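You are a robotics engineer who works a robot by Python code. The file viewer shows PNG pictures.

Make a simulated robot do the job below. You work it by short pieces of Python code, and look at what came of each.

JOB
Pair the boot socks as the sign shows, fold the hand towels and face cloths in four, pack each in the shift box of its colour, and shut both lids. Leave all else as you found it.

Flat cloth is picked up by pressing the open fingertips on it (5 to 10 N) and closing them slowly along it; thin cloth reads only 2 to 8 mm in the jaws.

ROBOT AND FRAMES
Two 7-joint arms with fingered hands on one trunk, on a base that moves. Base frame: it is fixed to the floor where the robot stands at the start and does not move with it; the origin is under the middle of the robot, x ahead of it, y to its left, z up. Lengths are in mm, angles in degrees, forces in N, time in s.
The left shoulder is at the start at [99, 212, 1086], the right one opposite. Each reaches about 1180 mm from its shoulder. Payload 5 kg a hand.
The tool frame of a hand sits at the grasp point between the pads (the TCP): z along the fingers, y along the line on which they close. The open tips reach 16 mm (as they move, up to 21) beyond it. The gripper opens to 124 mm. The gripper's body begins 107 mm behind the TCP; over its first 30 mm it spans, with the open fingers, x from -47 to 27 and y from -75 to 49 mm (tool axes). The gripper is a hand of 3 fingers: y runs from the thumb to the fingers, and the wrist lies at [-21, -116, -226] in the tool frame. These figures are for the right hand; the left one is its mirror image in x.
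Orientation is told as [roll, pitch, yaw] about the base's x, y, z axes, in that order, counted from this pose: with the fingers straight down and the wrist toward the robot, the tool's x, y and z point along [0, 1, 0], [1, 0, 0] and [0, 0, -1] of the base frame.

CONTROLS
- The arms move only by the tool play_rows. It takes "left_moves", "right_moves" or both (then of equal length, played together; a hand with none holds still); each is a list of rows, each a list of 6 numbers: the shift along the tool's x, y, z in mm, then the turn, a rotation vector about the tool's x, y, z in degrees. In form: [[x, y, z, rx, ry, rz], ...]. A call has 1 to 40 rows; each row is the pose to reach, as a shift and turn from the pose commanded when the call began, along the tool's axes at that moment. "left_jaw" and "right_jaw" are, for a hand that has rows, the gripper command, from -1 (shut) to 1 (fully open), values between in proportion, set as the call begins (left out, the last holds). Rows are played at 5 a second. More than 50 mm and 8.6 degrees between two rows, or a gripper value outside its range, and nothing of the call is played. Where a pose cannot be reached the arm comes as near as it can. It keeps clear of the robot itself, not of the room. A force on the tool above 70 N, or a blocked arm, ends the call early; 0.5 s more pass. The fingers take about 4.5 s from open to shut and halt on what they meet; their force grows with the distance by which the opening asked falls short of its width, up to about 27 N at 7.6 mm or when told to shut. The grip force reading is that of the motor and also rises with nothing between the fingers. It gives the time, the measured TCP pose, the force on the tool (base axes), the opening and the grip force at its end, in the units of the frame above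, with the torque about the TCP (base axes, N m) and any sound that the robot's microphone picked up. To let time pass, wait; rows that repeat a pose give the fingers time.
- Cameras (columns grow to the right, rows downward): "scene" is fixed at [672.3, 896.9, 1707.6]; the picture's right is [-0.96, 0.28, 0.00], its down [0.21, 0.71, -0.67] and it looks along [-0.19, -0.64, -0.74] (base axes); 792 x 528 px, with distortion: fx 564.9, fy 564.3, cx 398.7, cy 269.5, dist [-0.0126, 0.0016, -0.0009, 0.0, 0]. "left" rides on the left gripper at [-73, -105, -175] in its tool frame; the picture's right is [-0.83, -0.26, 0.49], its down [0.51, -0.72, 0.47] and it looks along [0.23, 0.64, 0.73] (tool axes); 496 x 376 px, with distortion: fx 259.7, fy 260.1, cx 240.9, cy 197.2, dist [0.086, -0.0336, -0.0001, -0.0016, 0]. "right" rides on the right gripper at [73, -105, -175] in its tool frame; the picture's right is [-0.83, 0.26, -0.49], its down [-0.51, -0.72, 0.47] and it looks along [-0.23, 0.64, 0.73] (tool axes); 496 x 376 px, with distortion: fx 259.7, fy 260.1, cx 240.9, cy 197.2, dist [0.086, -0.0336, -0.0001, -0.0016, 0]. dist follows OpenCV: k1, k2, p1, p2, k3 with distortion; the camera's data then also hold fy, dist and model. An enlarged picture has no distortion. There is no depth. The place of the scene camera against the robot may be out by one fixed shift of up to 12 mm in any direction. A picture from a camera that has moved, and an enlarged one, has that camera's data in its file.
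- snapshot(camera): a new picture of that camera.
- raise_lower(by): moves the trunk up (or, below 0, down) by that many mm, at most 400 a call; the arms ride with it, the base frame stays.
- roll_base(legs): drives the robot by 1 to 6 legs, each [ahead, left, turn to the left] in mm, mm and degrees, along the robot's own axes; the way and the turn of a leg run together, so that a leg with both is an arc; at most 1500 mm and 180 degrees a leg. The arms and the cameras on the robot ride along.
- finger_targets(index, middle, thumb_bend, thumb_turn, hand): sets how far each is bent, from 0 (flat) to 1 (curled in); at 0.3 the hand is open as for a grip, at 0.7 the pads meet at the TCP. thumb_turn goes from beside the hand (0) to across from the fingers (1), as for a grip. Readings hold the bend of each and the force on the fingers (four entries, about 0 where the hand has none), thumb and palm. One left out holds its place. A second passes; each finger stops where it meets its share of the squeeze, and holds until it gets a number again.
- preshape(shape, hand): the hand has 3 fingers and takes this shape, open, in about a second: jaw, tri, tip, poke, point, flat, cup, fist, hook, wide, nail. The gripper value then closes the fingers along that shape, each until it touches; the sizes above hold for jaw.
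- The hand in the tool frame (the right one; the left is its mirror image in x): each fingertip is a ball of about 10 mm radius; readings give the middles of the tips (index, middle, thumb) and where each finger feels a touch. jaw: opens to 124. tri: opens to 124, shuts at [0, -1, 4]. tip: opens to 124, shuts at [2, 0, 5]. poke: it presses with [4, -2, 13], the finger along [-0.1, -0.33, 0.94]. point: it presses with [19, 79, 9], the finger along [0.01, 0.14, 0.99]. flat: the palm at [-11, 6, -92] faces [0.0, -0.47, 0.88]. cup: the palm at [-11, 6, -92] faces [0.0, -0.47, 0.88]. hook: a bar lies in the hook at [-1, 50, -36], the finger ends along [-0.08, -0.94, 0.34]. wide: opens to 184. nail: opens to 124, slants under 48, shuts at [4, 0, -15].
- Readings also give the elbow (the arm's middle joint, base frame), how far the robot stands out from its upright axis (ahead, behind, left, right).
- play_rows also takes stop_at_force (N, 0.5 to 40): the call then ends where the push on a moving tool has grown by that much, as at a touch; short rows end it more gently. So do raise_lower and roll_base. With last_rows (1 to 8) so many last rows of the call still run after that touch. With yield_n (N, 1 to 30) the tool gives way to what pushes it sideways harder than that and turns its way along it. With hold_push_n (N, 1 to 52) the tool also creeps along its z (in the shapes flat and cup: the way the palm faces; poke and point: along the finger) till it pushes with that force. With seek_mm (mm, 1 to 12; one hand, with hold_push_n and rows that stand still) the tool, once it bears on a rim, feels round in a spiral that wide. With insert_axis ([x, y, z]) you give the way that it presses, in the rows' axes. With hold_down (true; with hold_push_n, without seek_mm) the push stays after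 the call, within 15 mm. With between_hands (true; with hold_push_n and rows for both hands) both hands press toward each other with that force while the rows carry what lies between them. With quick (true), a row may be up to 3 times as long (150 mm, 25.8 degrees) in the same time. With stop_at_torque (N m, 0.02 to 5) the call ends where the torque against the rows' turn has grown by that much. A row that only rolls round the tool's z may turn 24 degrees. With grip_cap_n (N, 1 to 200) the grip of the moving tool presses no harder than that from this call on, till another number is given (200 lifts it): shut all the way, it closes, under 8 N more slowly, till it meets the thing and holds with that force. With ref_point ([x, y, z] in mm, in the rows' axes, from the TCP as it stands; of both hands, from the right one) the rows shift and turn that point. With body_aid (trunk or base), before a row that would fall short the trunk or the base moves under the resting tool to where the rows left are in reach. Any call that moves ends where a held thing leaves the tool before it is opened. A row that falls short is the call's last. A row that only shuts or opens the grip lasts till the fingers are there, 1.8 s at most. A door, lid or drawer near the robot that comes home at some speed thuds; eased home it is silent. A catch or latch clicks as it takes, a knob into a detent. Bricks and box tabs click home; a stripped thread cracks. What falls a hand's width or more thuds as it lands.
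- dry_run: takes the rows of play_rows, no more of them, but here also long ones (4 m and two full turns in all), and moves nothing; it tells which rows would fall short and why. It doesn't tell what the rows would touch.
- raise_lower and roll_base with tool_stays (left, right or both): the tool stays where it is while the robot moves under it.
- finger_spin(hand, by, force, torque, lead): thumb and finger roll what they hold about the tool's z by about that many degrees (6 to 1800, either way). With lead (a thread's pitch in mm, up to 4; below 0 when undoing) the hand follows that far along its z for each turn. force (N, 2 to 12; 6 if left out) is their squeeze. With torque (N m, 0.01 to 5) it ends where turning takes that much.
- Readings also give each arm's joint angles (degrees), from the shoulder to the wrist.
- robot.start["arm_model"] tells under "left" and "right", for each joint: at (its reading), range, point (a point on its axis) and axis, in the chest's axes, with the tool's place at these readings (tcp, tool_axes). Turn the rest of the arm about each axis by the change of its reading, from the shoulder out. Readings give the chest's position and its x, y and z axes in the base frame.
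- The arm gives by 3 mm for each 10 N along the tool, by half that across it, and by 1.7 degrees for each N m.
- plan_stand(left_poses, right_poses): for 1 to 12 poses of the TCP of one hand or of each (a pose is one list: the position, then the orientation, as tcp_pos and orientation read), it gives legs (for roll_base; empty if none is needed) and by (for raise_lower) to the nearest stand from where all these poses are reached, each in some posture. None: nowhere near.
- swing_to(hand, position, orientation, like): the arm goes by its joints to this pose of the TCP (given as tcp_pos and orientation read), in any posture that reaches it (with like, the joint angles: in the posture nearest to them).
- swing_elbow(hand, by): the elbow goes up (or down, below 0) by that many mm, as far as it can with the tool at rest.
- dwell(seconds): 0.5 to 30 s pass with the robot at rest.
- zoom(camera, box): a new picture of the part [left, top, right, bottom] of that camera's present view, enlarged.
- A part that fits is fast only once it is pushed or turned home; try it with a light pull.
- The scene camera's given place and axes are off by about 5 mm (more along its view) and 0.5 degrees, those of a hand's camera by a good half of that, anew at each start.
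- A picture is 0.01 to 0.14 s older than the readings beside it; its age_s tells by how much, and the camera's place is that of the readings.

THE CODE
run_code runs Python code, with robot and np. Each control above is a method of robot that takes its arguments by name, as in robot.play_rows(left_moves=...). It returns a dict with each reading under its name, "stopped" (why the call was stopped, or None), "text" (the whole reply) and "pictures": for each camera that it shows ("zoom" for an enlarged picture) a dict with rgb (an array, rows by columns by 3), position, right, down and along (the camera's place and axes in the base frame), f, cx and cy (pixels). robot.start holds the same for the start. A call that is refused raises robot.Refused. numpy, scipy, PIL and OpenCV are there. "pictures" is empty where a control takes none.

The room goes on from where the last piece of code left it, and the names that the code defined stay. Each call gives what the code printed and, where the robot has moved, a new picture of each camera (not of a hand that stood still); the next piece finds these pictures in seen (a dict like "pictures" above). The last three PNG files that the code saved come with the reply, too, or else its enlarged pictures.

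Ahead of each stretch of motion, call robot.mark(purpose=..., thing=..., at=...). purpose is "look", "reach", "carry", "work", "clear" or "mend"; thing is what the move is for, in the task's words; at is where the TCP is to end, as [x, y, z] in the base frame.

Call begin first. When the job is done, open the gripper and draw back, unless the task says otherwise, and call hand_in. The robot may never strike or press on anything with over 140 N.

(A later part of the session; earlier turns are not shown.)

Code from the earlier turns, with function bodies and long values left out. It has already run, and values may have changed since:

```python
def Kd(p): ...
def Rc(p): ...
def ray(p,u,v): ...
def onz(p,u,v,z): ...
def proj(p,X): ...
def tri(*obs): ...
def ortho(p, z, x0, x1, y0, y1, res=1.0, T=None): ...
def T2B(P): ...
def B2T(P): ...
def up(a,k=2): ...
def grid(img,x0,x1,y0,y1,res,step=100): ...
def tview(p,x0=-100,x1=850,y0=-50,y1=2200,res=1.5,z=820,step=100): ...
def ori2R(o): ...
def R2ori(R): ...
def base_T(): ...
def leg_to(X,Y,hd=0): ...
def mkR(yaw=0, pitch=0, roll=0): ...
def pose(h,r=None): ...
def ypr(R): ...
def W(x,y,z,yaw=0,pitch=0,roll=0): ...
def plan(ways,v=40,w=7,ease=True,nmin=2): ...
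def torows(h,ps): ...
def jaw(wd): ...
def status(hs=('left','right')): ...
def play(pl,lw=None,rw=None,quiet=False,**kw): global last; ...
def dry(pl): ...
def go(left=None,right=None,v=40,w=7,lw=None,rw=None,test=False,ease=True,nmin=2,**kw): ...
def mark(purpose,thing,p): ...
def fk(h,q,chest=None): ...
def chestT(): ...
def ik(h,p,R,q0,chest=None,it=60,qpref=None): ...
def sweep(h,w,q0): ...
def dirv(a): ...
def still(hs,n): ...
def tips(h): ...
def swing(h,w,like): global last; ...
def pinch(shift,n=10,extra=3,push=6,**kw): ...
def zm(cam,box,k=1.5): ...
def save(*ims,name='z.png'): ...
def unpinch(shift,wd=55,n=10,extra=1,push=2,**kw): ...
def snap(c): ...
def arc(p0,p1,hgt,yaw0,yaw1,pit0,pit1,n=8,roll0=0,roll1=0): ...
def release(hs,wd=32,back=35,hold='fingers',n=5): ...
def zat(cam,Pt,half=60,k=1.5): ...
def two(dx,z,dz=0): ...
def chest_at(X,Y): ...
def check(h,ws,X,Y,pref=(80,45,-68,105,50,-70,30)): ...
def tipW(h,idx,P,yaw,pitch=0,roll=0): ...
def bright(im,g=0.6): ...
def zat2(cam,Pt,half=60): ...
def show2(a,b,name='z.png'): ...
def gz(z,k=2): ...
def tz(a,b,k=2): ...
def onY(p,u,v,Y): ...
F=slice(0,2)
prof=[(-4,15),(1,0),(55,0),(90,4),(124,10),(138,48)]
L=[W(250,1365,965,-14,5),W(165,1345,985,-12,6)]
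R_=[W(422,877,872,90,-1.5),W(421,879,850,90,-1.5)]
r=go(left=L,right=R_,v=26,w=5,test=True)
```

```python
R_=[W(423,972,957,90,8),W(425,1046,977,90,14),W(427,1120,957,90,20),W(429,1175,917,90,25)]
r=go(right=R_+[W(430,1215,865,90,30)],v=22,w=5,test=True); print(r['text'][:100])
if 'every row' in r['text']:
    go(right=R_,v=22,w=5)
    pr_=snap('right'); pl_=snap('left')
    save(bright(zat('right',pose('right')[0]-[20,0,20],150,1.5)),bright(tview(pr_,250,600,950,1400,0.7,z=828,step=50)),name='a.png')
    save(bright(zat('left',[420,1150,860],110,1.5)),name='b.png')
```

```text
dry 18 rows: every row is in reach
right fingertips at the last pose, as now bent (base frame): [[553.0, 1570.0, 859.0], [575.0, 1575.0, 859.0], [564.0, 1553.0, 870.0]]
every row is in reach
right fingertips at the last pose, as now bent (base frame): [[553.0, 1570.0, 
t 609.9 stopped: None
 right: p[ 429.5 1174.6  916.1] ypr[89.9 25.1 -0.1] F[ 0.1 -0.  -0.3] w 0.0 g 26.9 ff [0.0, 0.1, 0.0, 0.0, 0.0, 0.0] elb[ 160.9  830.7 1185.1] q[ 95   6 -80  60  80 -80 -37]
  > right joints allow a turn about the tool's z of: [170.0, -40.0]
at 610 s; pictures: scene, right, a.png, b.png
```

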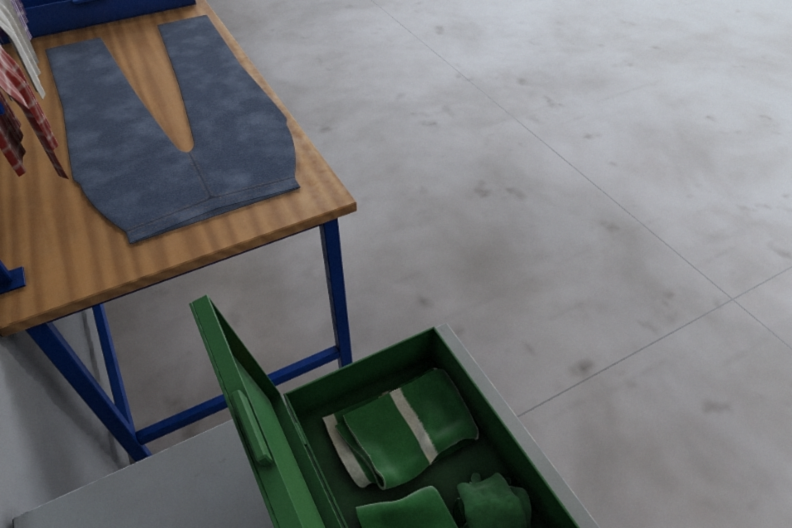

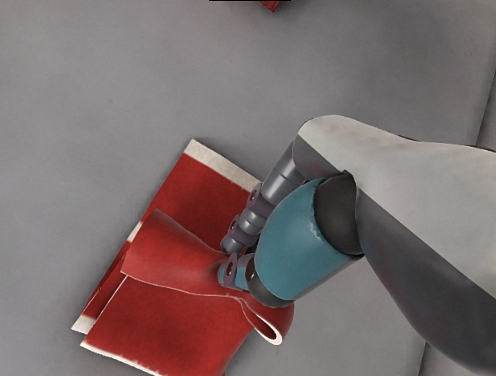

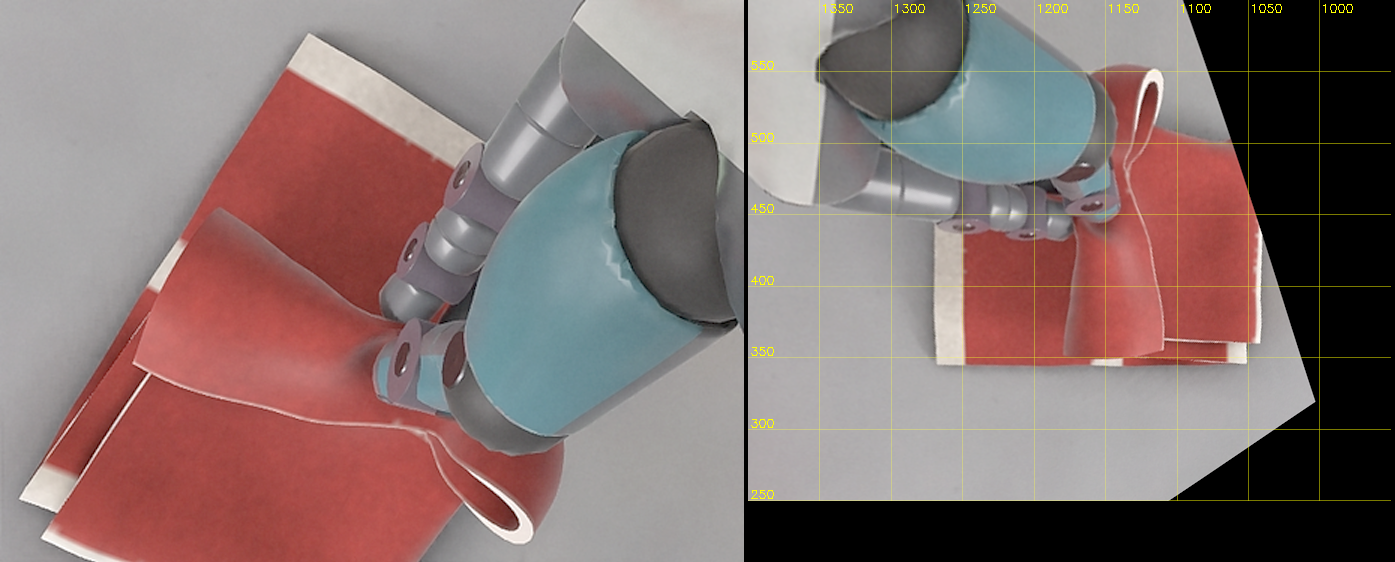

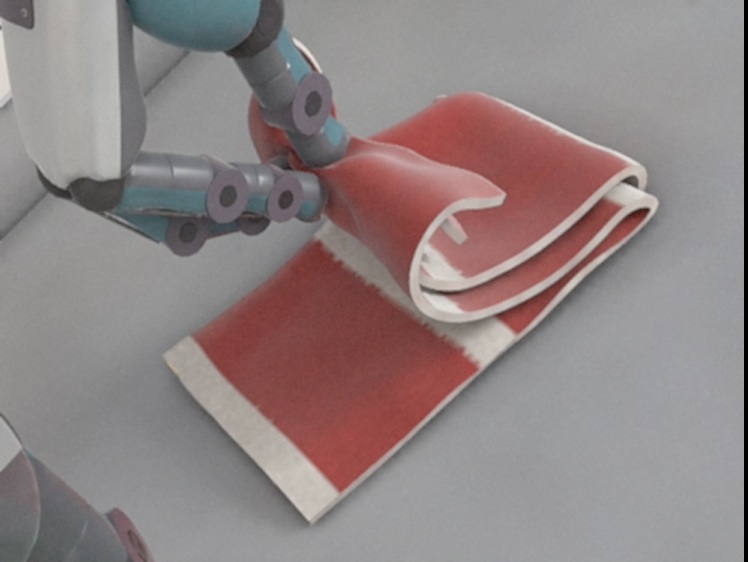

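```python
go(right=[W(430,1203,887,90,28),W(431,1216,865,90,30)],v=14,w=5,quiet=True)
mark('clear','red hand towel',[431,1189,927])
go(right=[W(431,1214,869,90,29),W(431,1203,897,90,22),W(431,1189,927,90,14)],v=13,w=4,rw=55)
pr_=snap('right')
save(bright(zat('left',[420,1170,850],100,1.5)),bright(tview(pr_,250,600,950,1400,0.7,z=834,step=50)),name='a.png')
```

```text
t 613.6 stopped: None
 right: p[ 430.9 1188.8  927.1] ypr[90.  14.1  0.1] F[-0.2  0.   0.1] w 54.1 g 0.1 ff [0.0, 0.1, 0.0, 0.0, 0.0, 0.0] elb[ 155.1  803.5 1171.1] q[ 93   9 -75  63  84 -74 -40]
  > right joints allow a turn about the tool's z of: [180.0, -50.0]
at 614 s; pictures: scene, right, a.png
```

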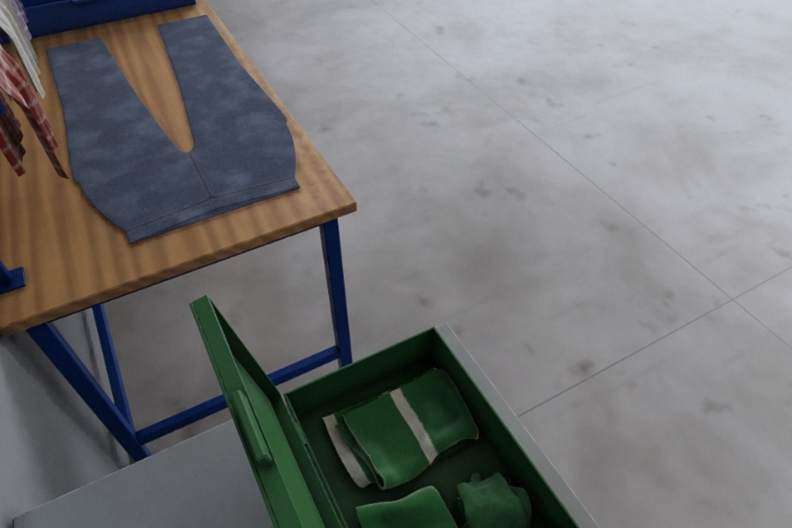

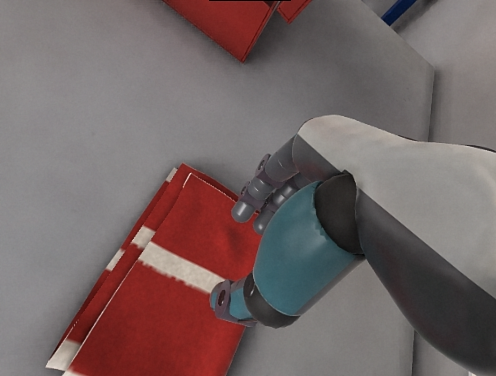

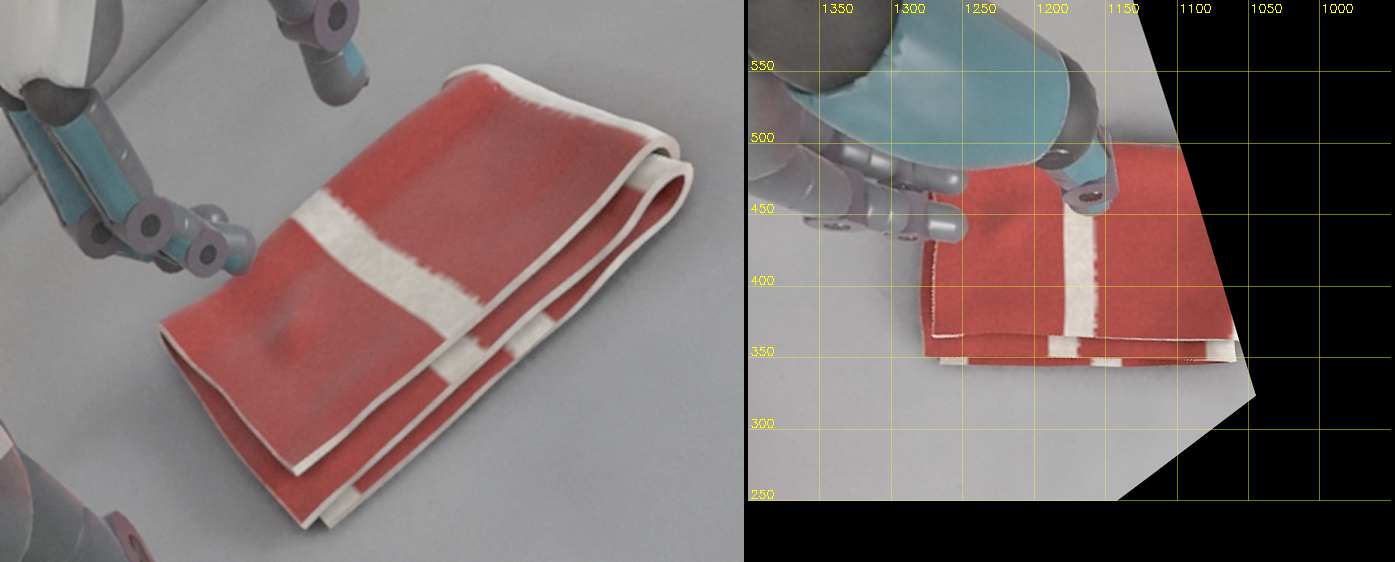

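```python
mark('reach','red hand towel',[425,1075,848])
go(right=[W(425,1085,932,90,-14)],v=30,w=7,lw=None)
pr_=snap('right')
save(bright(zat('right',[425,1080,835],120,1.5)),bright(tview(pr_,300,560,980,1320,0.5,z=836,step=20)),name='a.png')
```

```text
t 615.4 stopped: None
 right: p[ 425.  1084.5  931.7] ypr[ 90.1 -14.2  -0.1] F[-0.3 -0.   0.1] w 54.1 g 0.1 ff [0.1, 0.0, 0.0, 0.0, 0.1, 0.0] elb[  88.   658.4 1095.9] q[ 80  27 -60  74 101 -64 -58]
  > right joints allow a turn about the tool's z of: [210.0, -120.0]
at 615 s; pictures: scene, right, a.png
```

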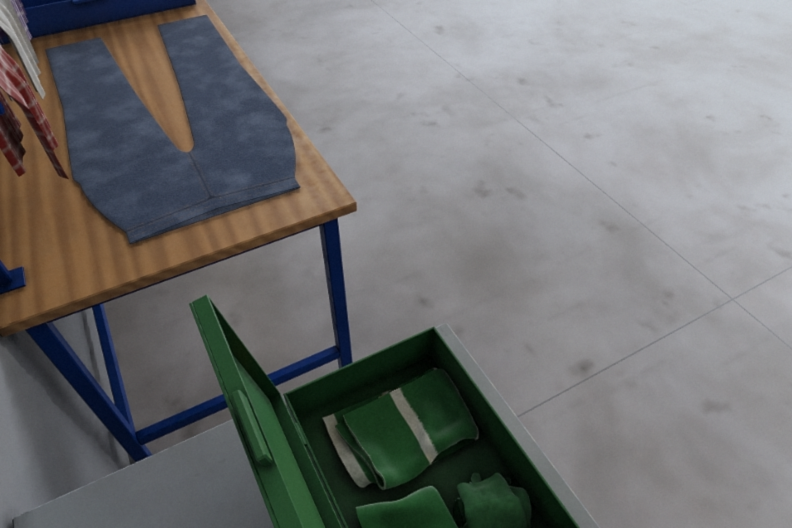

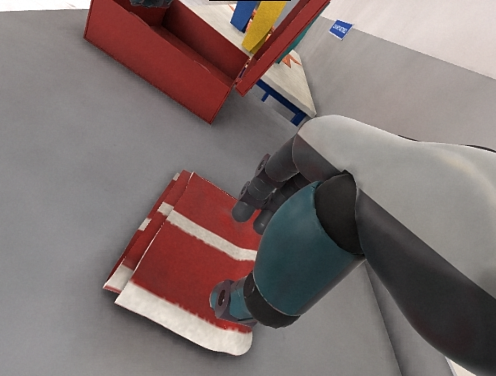

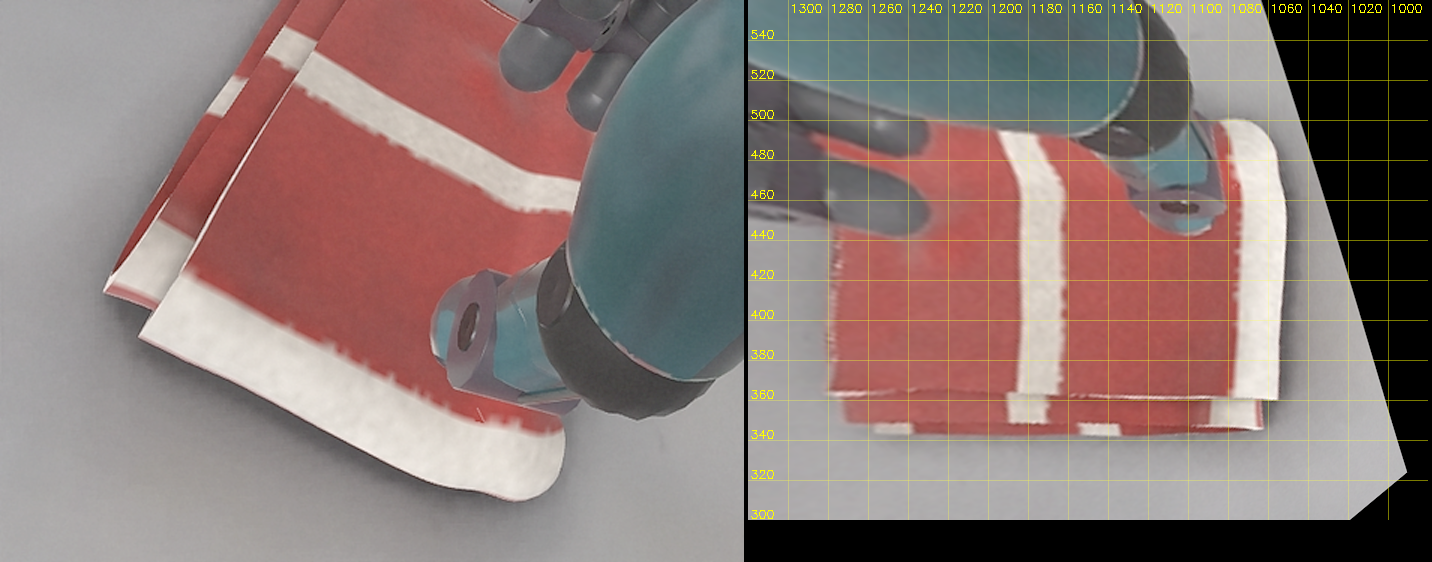

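```python
w1=tipW('right',2,[424,1037,864],90,-18); w2=tipW('right',2,[424,1039,837],90,-18)
go(right=[w1,w2],v=18,w=5,quiet=True)
play(still(['right'],5),hold_push_n=3)
print(tips('right'))
pinch({'right':[0,18,0]},n=8,extra=3,push=4)
print(tips('right'))
a=bright(zat('right',[424,1080,835],100,1.4))
p=pose('right')[0]
mark('carry','red hand towel',[135,1760,875])
go(right=[W(424,p[1]+8,882,90,-14),W(421,p[1]+28,980,90,-8),W(412,p[1]+28,1085,88,-4)],v=24,w=5)
b=bright(zat('right',pose('right')[0]-[0,0,60],130,1.4)); save(a,b,name='a.png')
```

```text
t 618.0 stopped: None
 right: p[ 423.5 1075.1  849.7] ypr[ 89.6 -17.7   0.4] F[-0.4 -0.6  3.9] w 54.1 g 0.1 ff [0.0, 0.0, 0.1, 0.0, 3.7, 0.0] elb[  66.2  667.4 1053.2] q[ 74  25 -58  69 104 -62 -68]
  > left_mean force: [0.14, 0.05, -0.23]
  > right_mean force: [-0.2, -0.5, 1.64]
  > right_touch: [-, -, [4.5, -42.4, 16.3]]
  > right joints allow a turn about the tool's z of: [220.0, -110.0]
[[ 414.1 1112.8  855.9]
 [ 439.7 1111.9  855.8]
 [ 424.  1039.7  834.8]]
t 620.7 stopped: None
 right: p[ 423.2 1096.1  847.2] ypr[ 89.7 -18.4   0.1] F[0.2 1.4 3.6] w 6.9 g 27.0 ff [0.0, 0.0, 0.0, 0.0, 0.0, 0.0] elb[  69.3  680.  1049. ] q[ 73  24 -58  68 103 -61 -68]
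  > left_mean force: [0.28, 0.16, -0.17]
  > right_mean force: [-0.17, 0.74, 4.01]
  > right joints allow a turn about the tool's z of: [220.0, -110.0]
[[ 411.7 1104.   845.7]
 [ 438.7 1104.8  846.1]
 [ 423.7 1078.5  838.6]]
t 624.1 stopped: None
 right: p[ 412.3 1124.1 1082.9] ypr[88.3 -3.6  0. ] F[-0.2  0.1 -0.9] w 0.0 g 26.9 ff [0.0, 0.1, 0.1, 0.0, 0.1, 0.0] elb[ 134.5  683.2 1189. ] q[ 93  24 -63  80  95 -74 -37]
  > right joints allow a turn about the tool's z of: [210.0, -130.0]
at 625 s; pictures: scene, right, a.png
```

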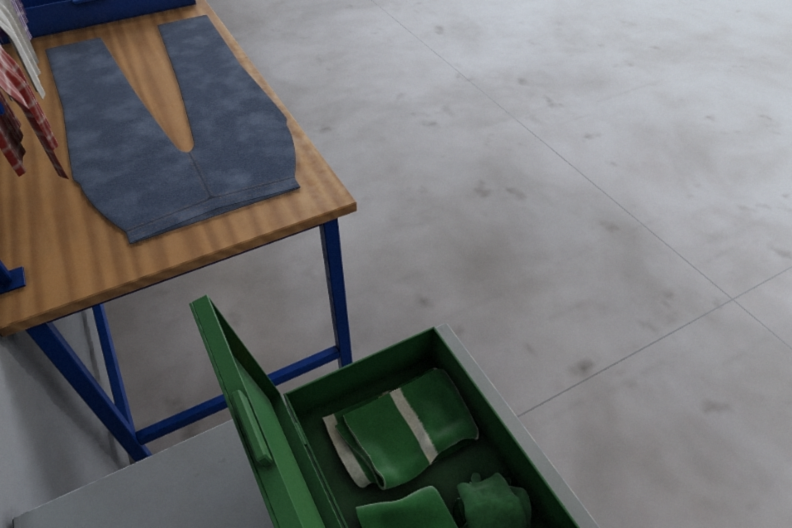

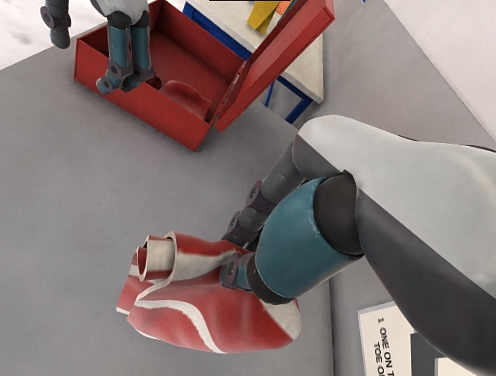

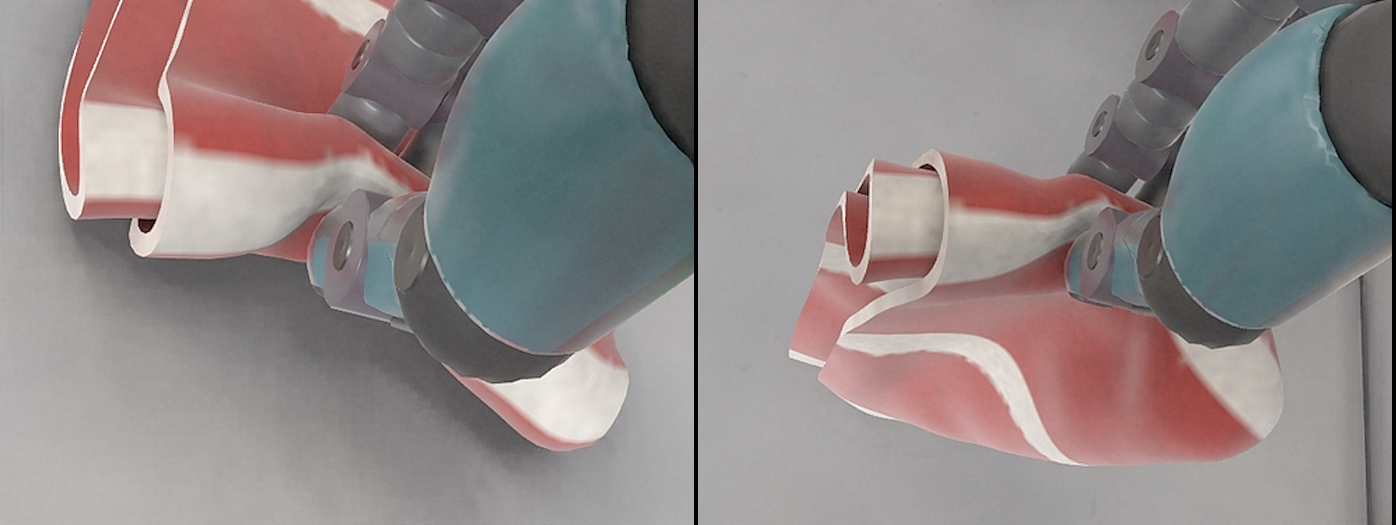

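```python
pA=snap('right'); zA=zm('right',[60,0,360,227],1.5)
R_=[W(365,1075,1130,50,0),W(288,1020,1155,0,0)]
r=go(right=R_,v=35,w=7,test=True); print(r['text'][:150])
if 'every row' in r['text']: go(right=R_,v=35,w=7)
save(zA,name='a.png')
save(tview(pA,-300,900,1300,3000,1.6,z=820),name='b.png')
```

```text
dry 15 rows: every row is in reach
right fingertips at the last pose, as now bent (base frame): [[465.0, 1360.0, 1150.0], [471.0, 1337.0, 1149.0], [444.0, 1345.0, 1150.0]]
every row is in reach
right fingertips at the last pose, as now bent (base frame): [[465.0, 1360.0, 1150.0], [471.0, 1337.0, 1149.0], [444.0, 1345.0, 
t 629.1 stopped: None
 right: p[ 288.2 1020.4 1155. ] ypr[-0.1  0.   0.4] F[-0.3 -0.3 -1.3] w 0.0 g 27.3 ff [0.0, 0.0, 0.2, 0.1, 0.0, 0.0] elb[  96.5  580.8 1249.8] q[ 100   37  -69  122   54 -100   76]
  > right joints allow a turn about the tool's z of: [120.0, -240.0]
at 629 s; pictures: scene, right, a.png, b.png
```

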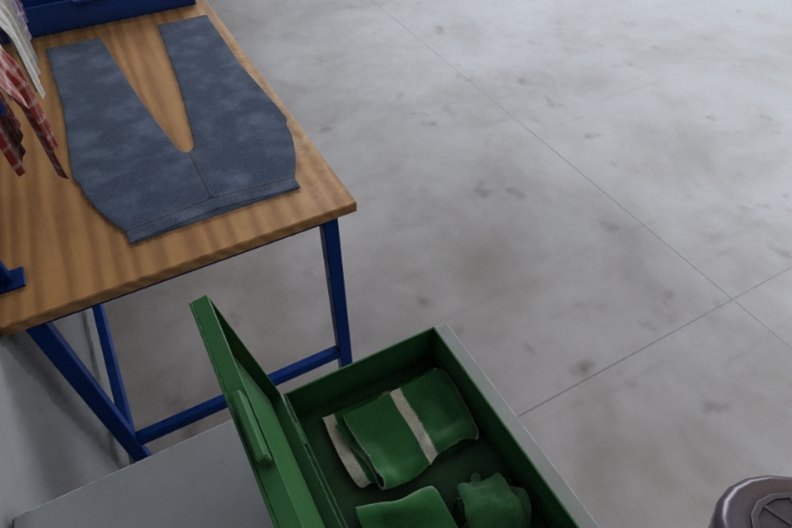

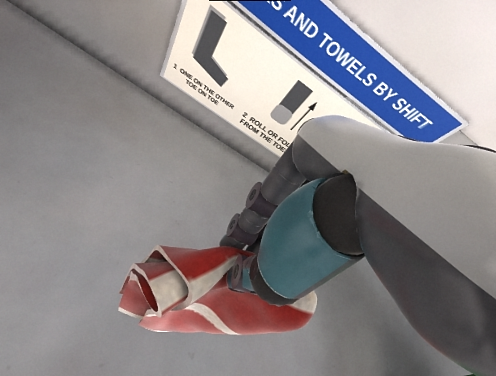

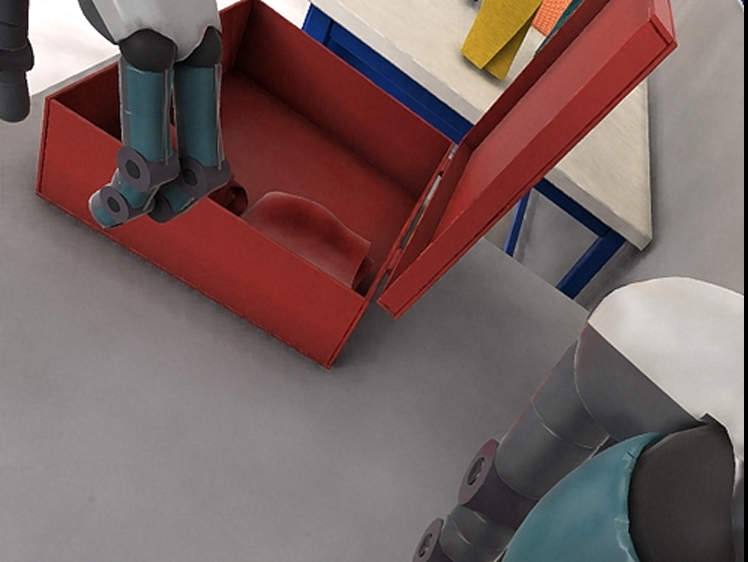

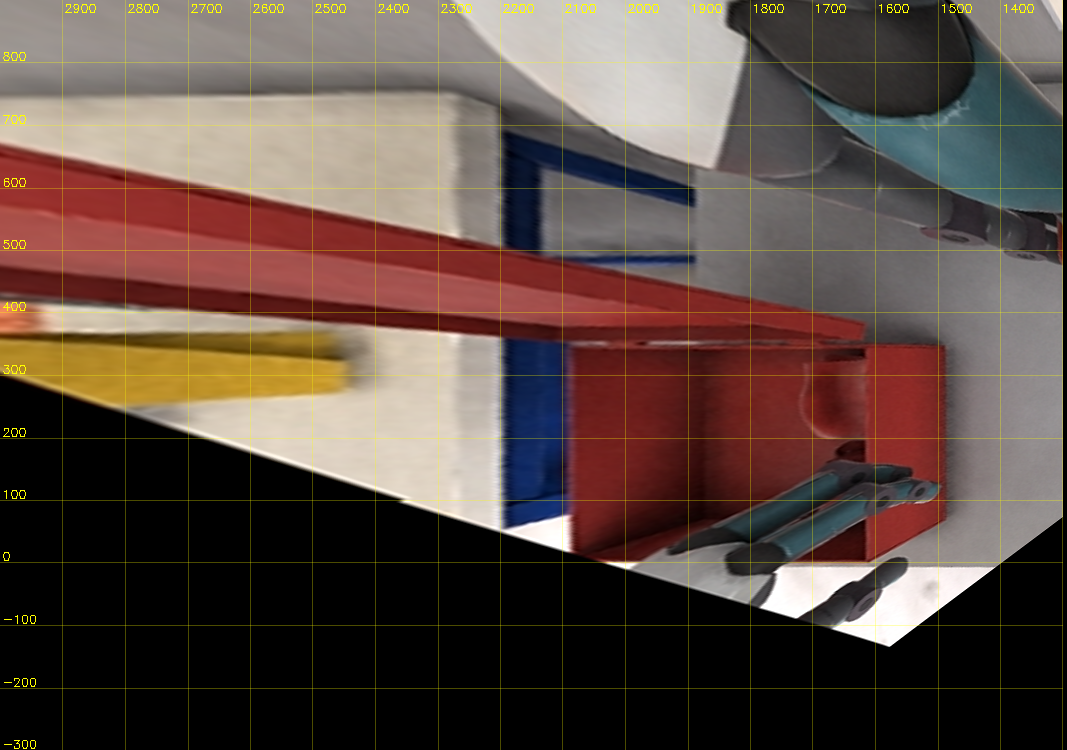

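```python
last=robot.roll_base(legs=[leg_to(-412,1745)]); status(); print(base_T())
pl_=snap('left'); pr_=snap('right')
save(bright(tview(pr_,30,430,1450,1900,0.62,z=917,step=50)),bright(tview(pl_,30,430,1450,1900,0.62,z=917,step=50)),name='a.png')
```

```text
t 637.4 stopped: None
 left: p[ 104.3 2041.6  985.2] ypr[-11.4   6.1   0.3] F[ 0.4  0.2 -0.1] w 55.8 g 0.1 ff [0.1, 0.0, 0.0, 0.0, 0.1, 0.1] elb[-262.4 2420.5 1253.9] q[ 81  79 -71 136  56 -65  49]
 right: p[ 230.  1717.6 1155.5] ypr[0.4 0.1 0.2] F[-0.4 -0.2 -1.1] w 0.0 g 26.9 ff [0.0, 0.0, 0.0, 0.0, 0.1, 0.0] elb[  42.6 1278.  1251. ] q[ 100   37  -69  122   54 -100   76]
(array([-419.3, 1743.3]), 1.25)
at 638 s; pictures: scene, right, left, a.png
```

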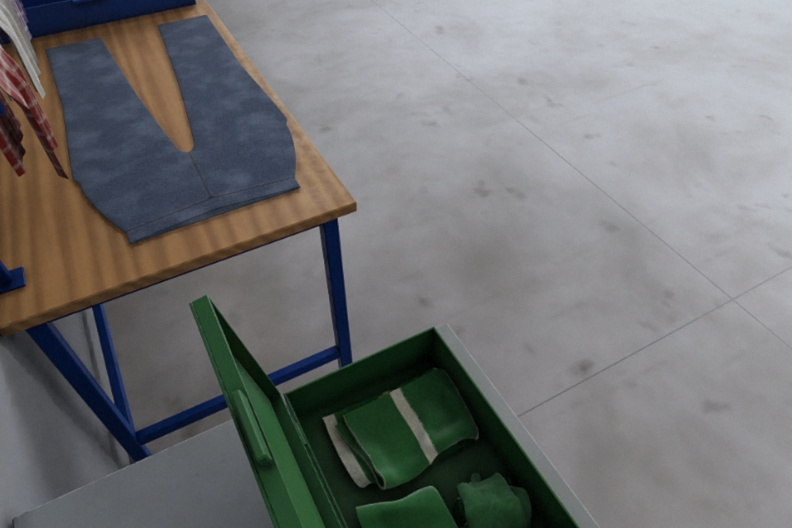

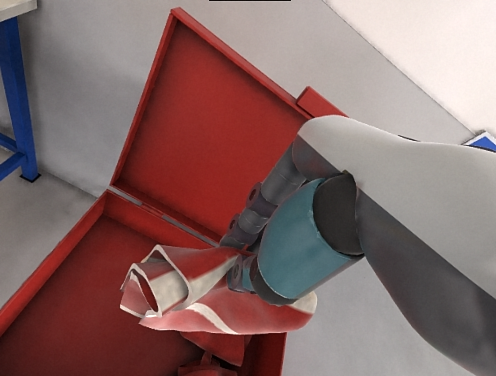

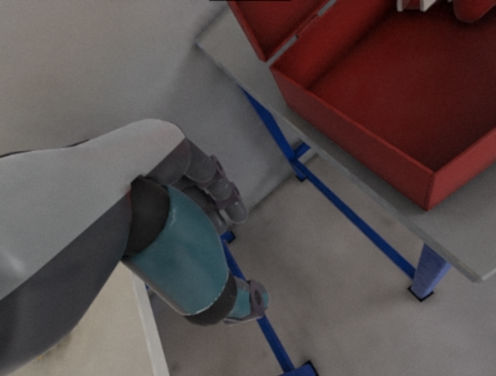

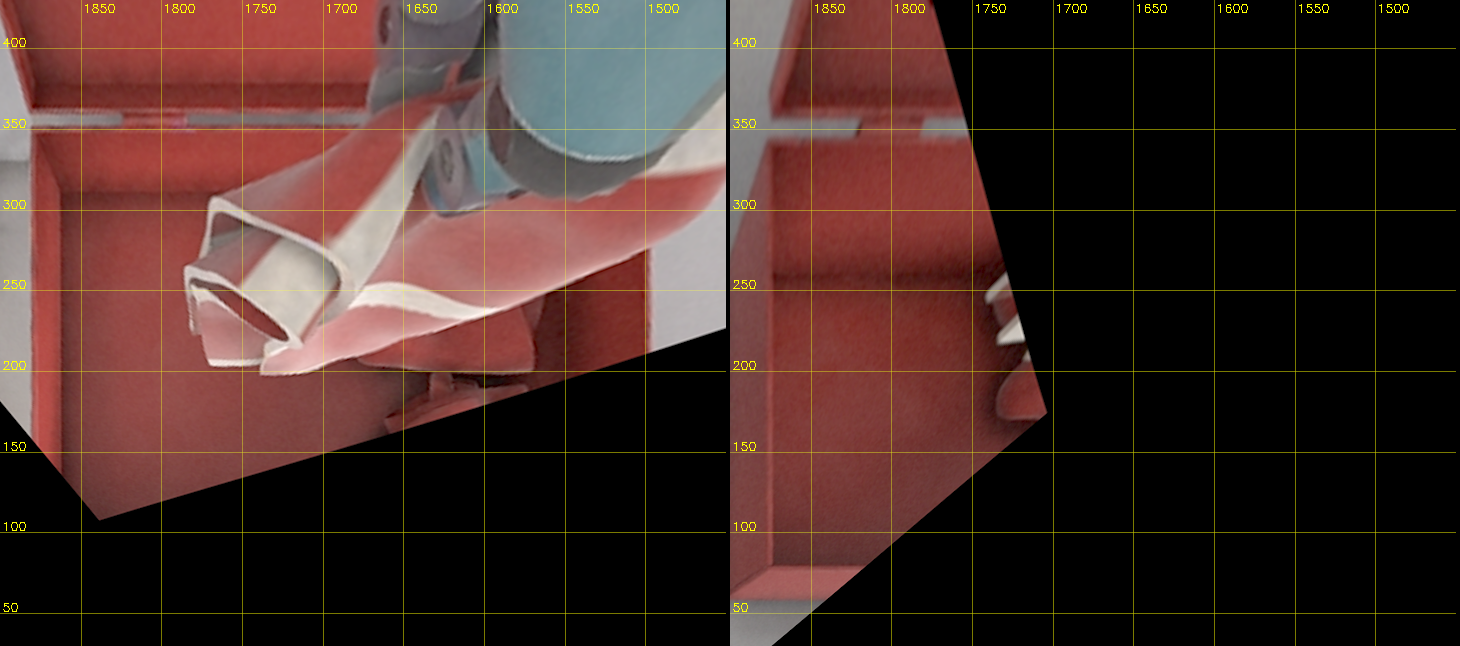

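```python
Y0=1768
L1=[W(276,Y0-8,1114,0,-16),W(320,Y0,1078,0,-27),W(323,Y0,1060,0,-28)]
L2=[W(311,Y0,1050,0,-28),W(277,Y0,1037,0,-28),W(233,Y0,1001,0,-26),W(184,Y0,941,0,-21),W(152,Y0,896,0,-15)]
r=go(right=L1+L2,v=20,w=5,test=True); print(r['text'][:100])
if 'every row' in r['text']:
    mark('carry','red hand towel',[138,Y0,874])
    go(right=L1,v=22,w=5,quiet=True)
    a=bright(zm('left',[300,0,496,148],1.4))
    if not last['stopped']: go(right=L2,v=20,w=5)
    save(a,bright(zm('left',[300,0,496,148],1.4)),name='a.png')
    save(bright(zat('right',[220,Y0,850],150,1.5)),name='b.png')
```

```text
dry 22 rows: every row is in reach
right fingertips at the last pose, as now bent (base frame): [[169.0, 2062.0, 892.0], [180.0, 2039.0, 891.0], [154.0, 2042.0, 887.0]]
every row is in reach
right fingertips at the last pose, as now bent (base frame): [[169.0, 2062.0, 
t 644.2 stopped: None
 right: p[ 152.4 1767.3  895.7] ypr[  0.1 -15.2  -0.3] F[ 0.2 -0.5 -0.2] w 0.0 g 27.1 ff [0.0, 0.0, 0.1, 0.1, 0.1, 0.1] elb[   3.2 1303.9 1094. ] q[ 80  34 -92 129   6 -96  93]
  > right joints allow a turn about the tool's z of: [20.0, -100.0]
at 644 s; pictures: scene, right, a.png, b.png
```

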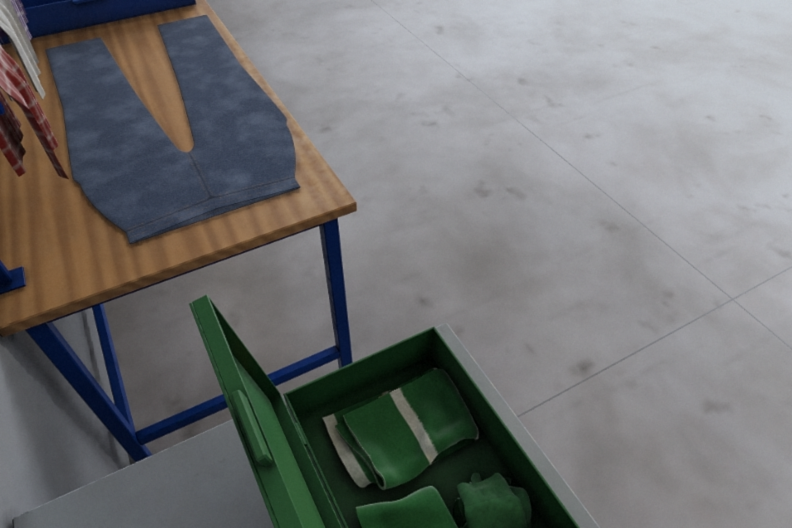

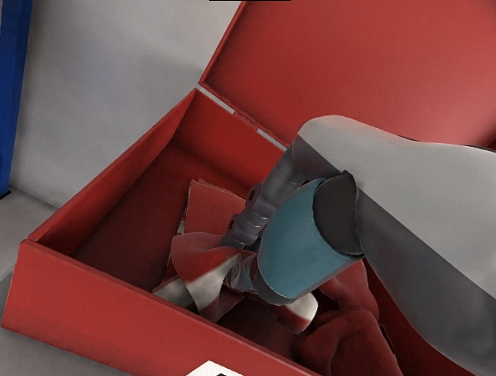

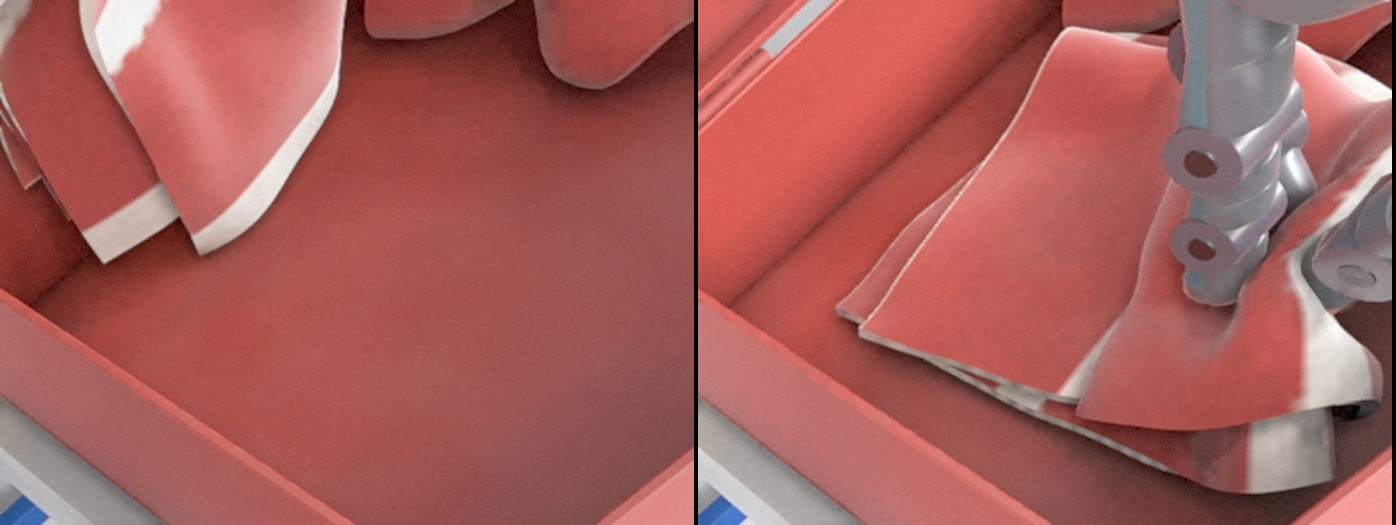

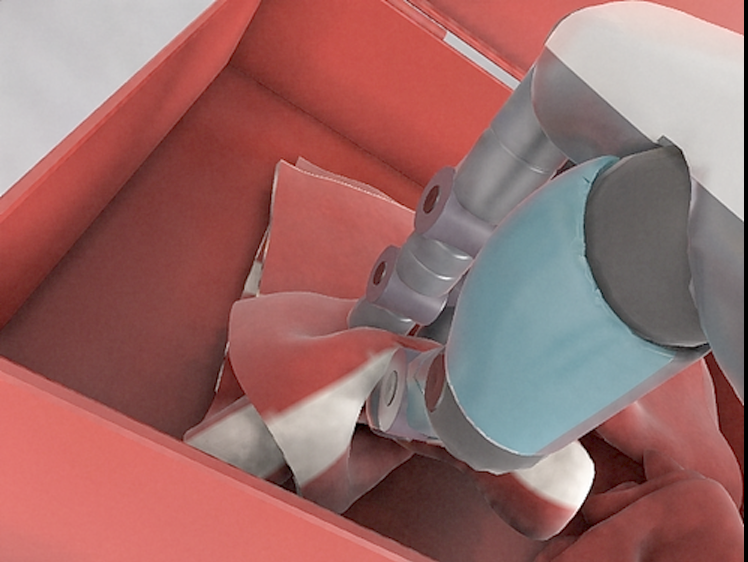

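```python
pl_=snap('left'); pr_=snap('right')
save(bright(tview(pl_,60,380,1620,1900,0.45,z=830,step=50)),bright(tview(pr_,60,380,1620,1900,0.45,z=832,step=50)),name='a.png')
save(bright(zm('left',[330,55,440,138],1.5)),bright(zm('left',[396,60,496,136],1.5)),name='b.png')
```

```text
at 644 s; pictures: a.png, b.png
```

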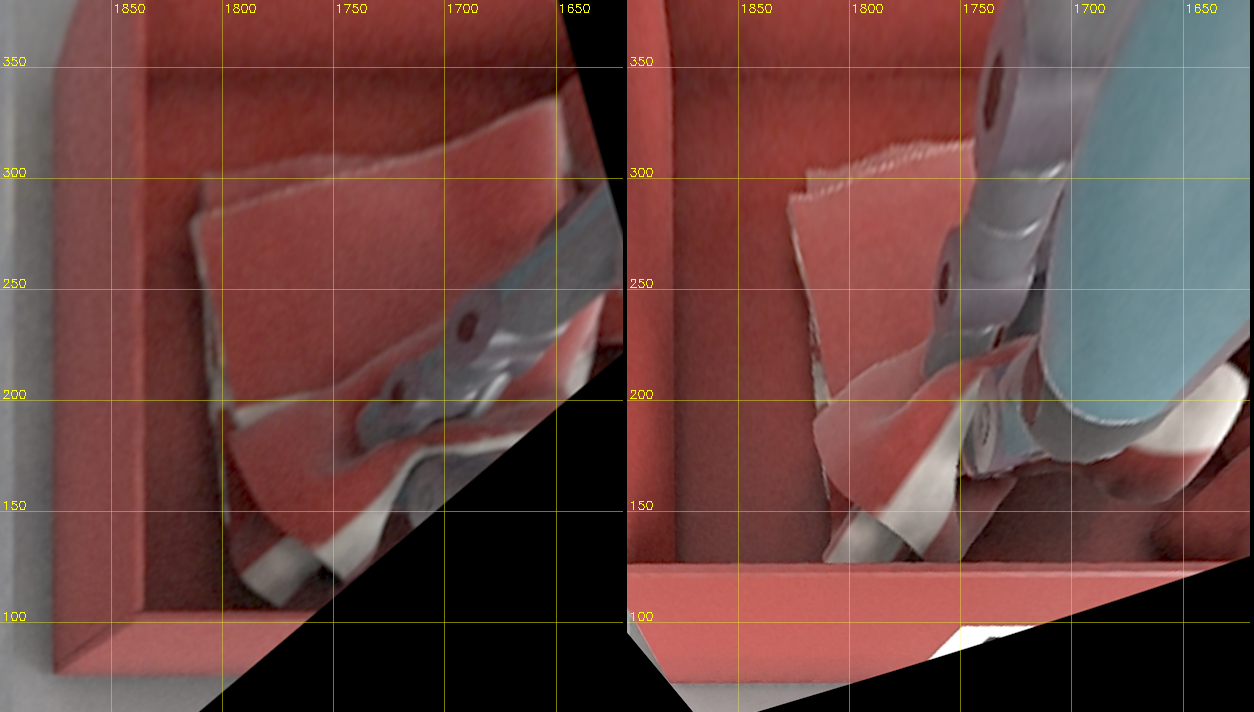

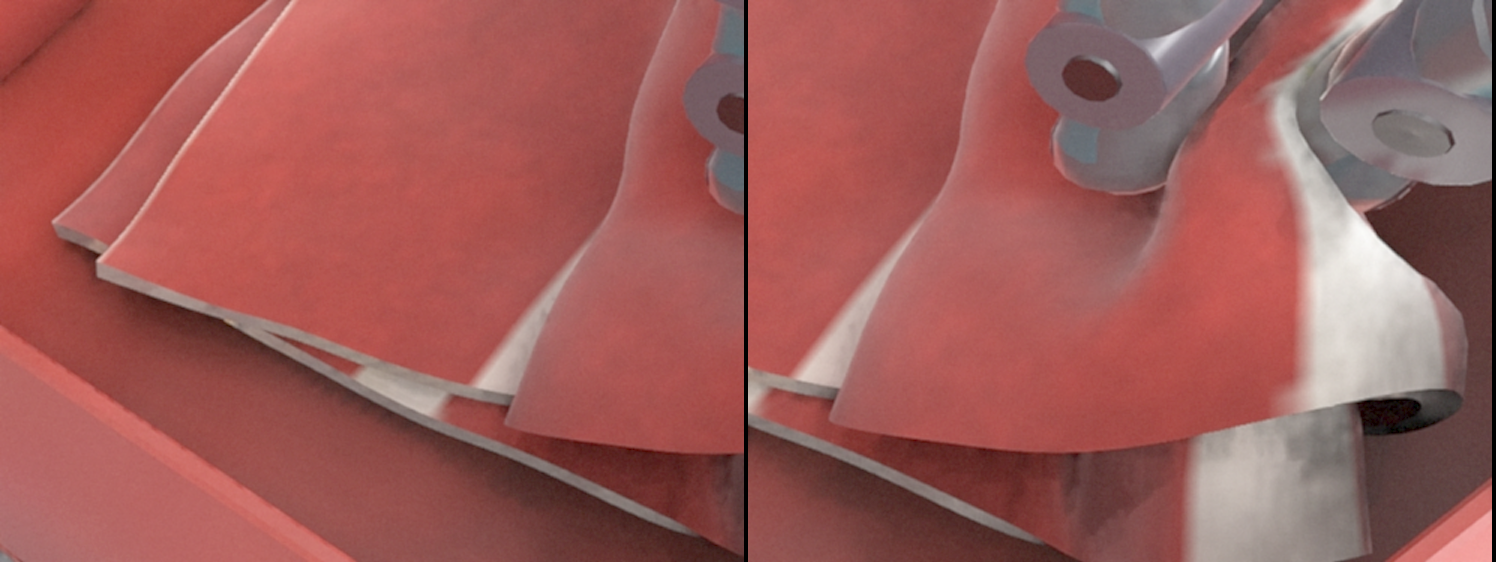

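```python
go(right=[W(148,Y0,882,0,-12),W(145,Y0,868,0,-10)],v=10,w=4,stop_at_force=4)
mark('clear','red hand towel',[170,1740,1010])
p=pose('right')[0]
go(right=[W(p[0]+3,Y0,p[2]+1,0,-9),W(p[0]+6,Y0,p[2]+12,0,-7),W(p[0]+12,Y0,p[2]+45,0,-3)],v=9,w=4,rw=36,quiet=True)
go(right=[W(185,1700,1020,0,2)],v=30,w=5)
pl_=snap('left'); pr_=snap('right')
save(bright(zm('left',[300,0,496,148],1.4)),bright(tview(pr_,60,380,1480,1900,0.55,z=834,step=50)),name='a.png')
```

```text
t 645.9 stopped: None
 right: p[ 145.1 1768.9  868.7] ypr[ -0.1 -10.1   0.4] F[-0.2 -0.5  0.9] w 0.0 g 26.7 ff [0.0, 0.1, 0.0, 0.0, 0.1, 0.0] elb[  -4.1 1303.6 1083.1] q[ 78  34 -91 127  10 -94  93]
  > right joints allow a turn about the tool's z of: [30.0, -90.0]
t 649.2 stopped: None
 right: p[ 184.8 1700.1 1020.2] ypr[0.1 2.1 0.1] F[-0.6 -0.1 -0.1] w 37.6 g 0.0 ff [0.0, 0.1, 0.1, 0.0, 0.1, 0.0] elb[   4.  1246.4 1181.9] q[ 90  42 -76 129  44 -95  80]
  > right joints allow a turn about the tool's z of: [80.0, -250.0]
at 649 s; pictures: scene, right, a.png
```

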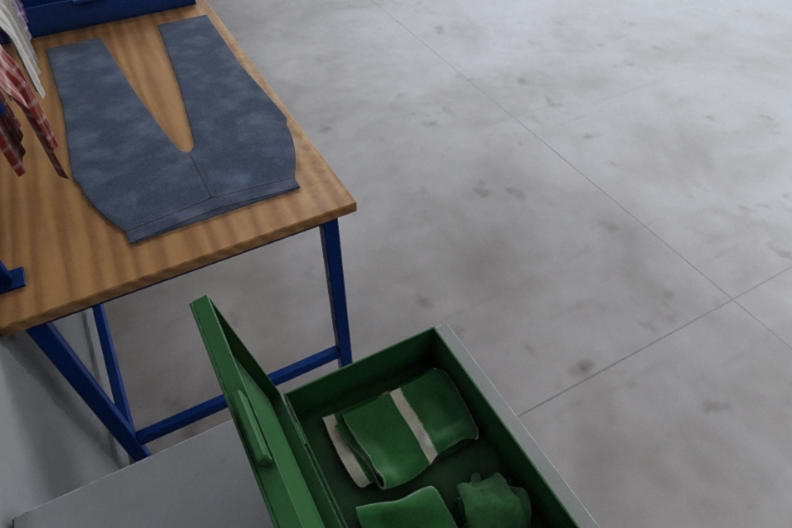

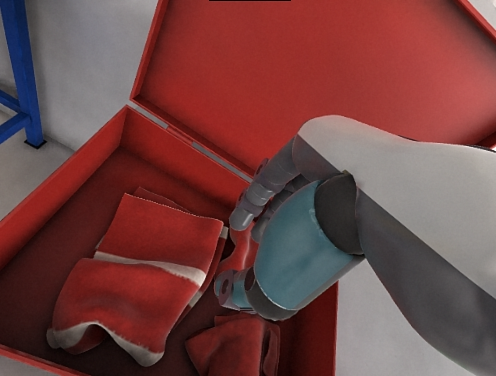

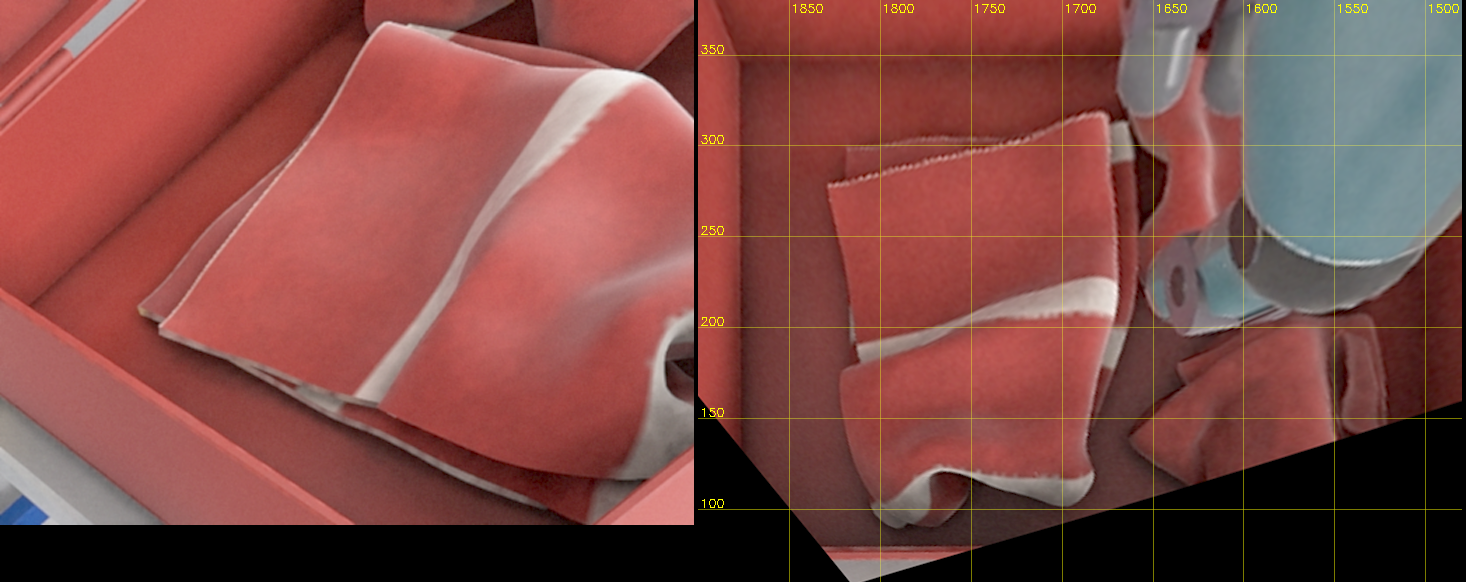

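```python
save(bright(zm('right',[30,190,275,376],1.6)),bright(zm('left',[376,20,496,150],1.5)),name='a.png')
A=tri((pl_,300+ (668/1.4)*196/496, (322/1.4)*196/496),(pr_,98,324)); print(A, B2T(A[0]))
A=tri((pl_,300+ (612/1.4)*196/496, (72/1.4)*196/496),(pr_,203,277)); print(A, B2T(A[0]))
A=tri((pl_,300+ (160/1.4)*196/496, (327/1.4)*196/496),(pr_,124,194)); print(A, B2T(A[0]))
A=tri((pl_,300+ (384/1.4)*196/496, (24/1.4)*196/496),(pr_,221,220)); print(A, B2T(A[0]))
```

```text
(array([ 136.4, 2043.2,  884.7]), [1.2, 1.2]) [ 118.  1766.3  884.7]
(array([ 242. , 1979.3,  866.3]), [0.8, 0.8]) [ 207.3 1681.1  866.3]
(array([ 263. , 2129.5,  860.2]), [2.0, 2.0]) [ 260.2 1823.3  860.2]
(array([ 323.9, 2005.4,  870. ]), [3.1, 3.1]) [ 292.9 1689.   870. ]
at 649 s; pictures: a.png
```

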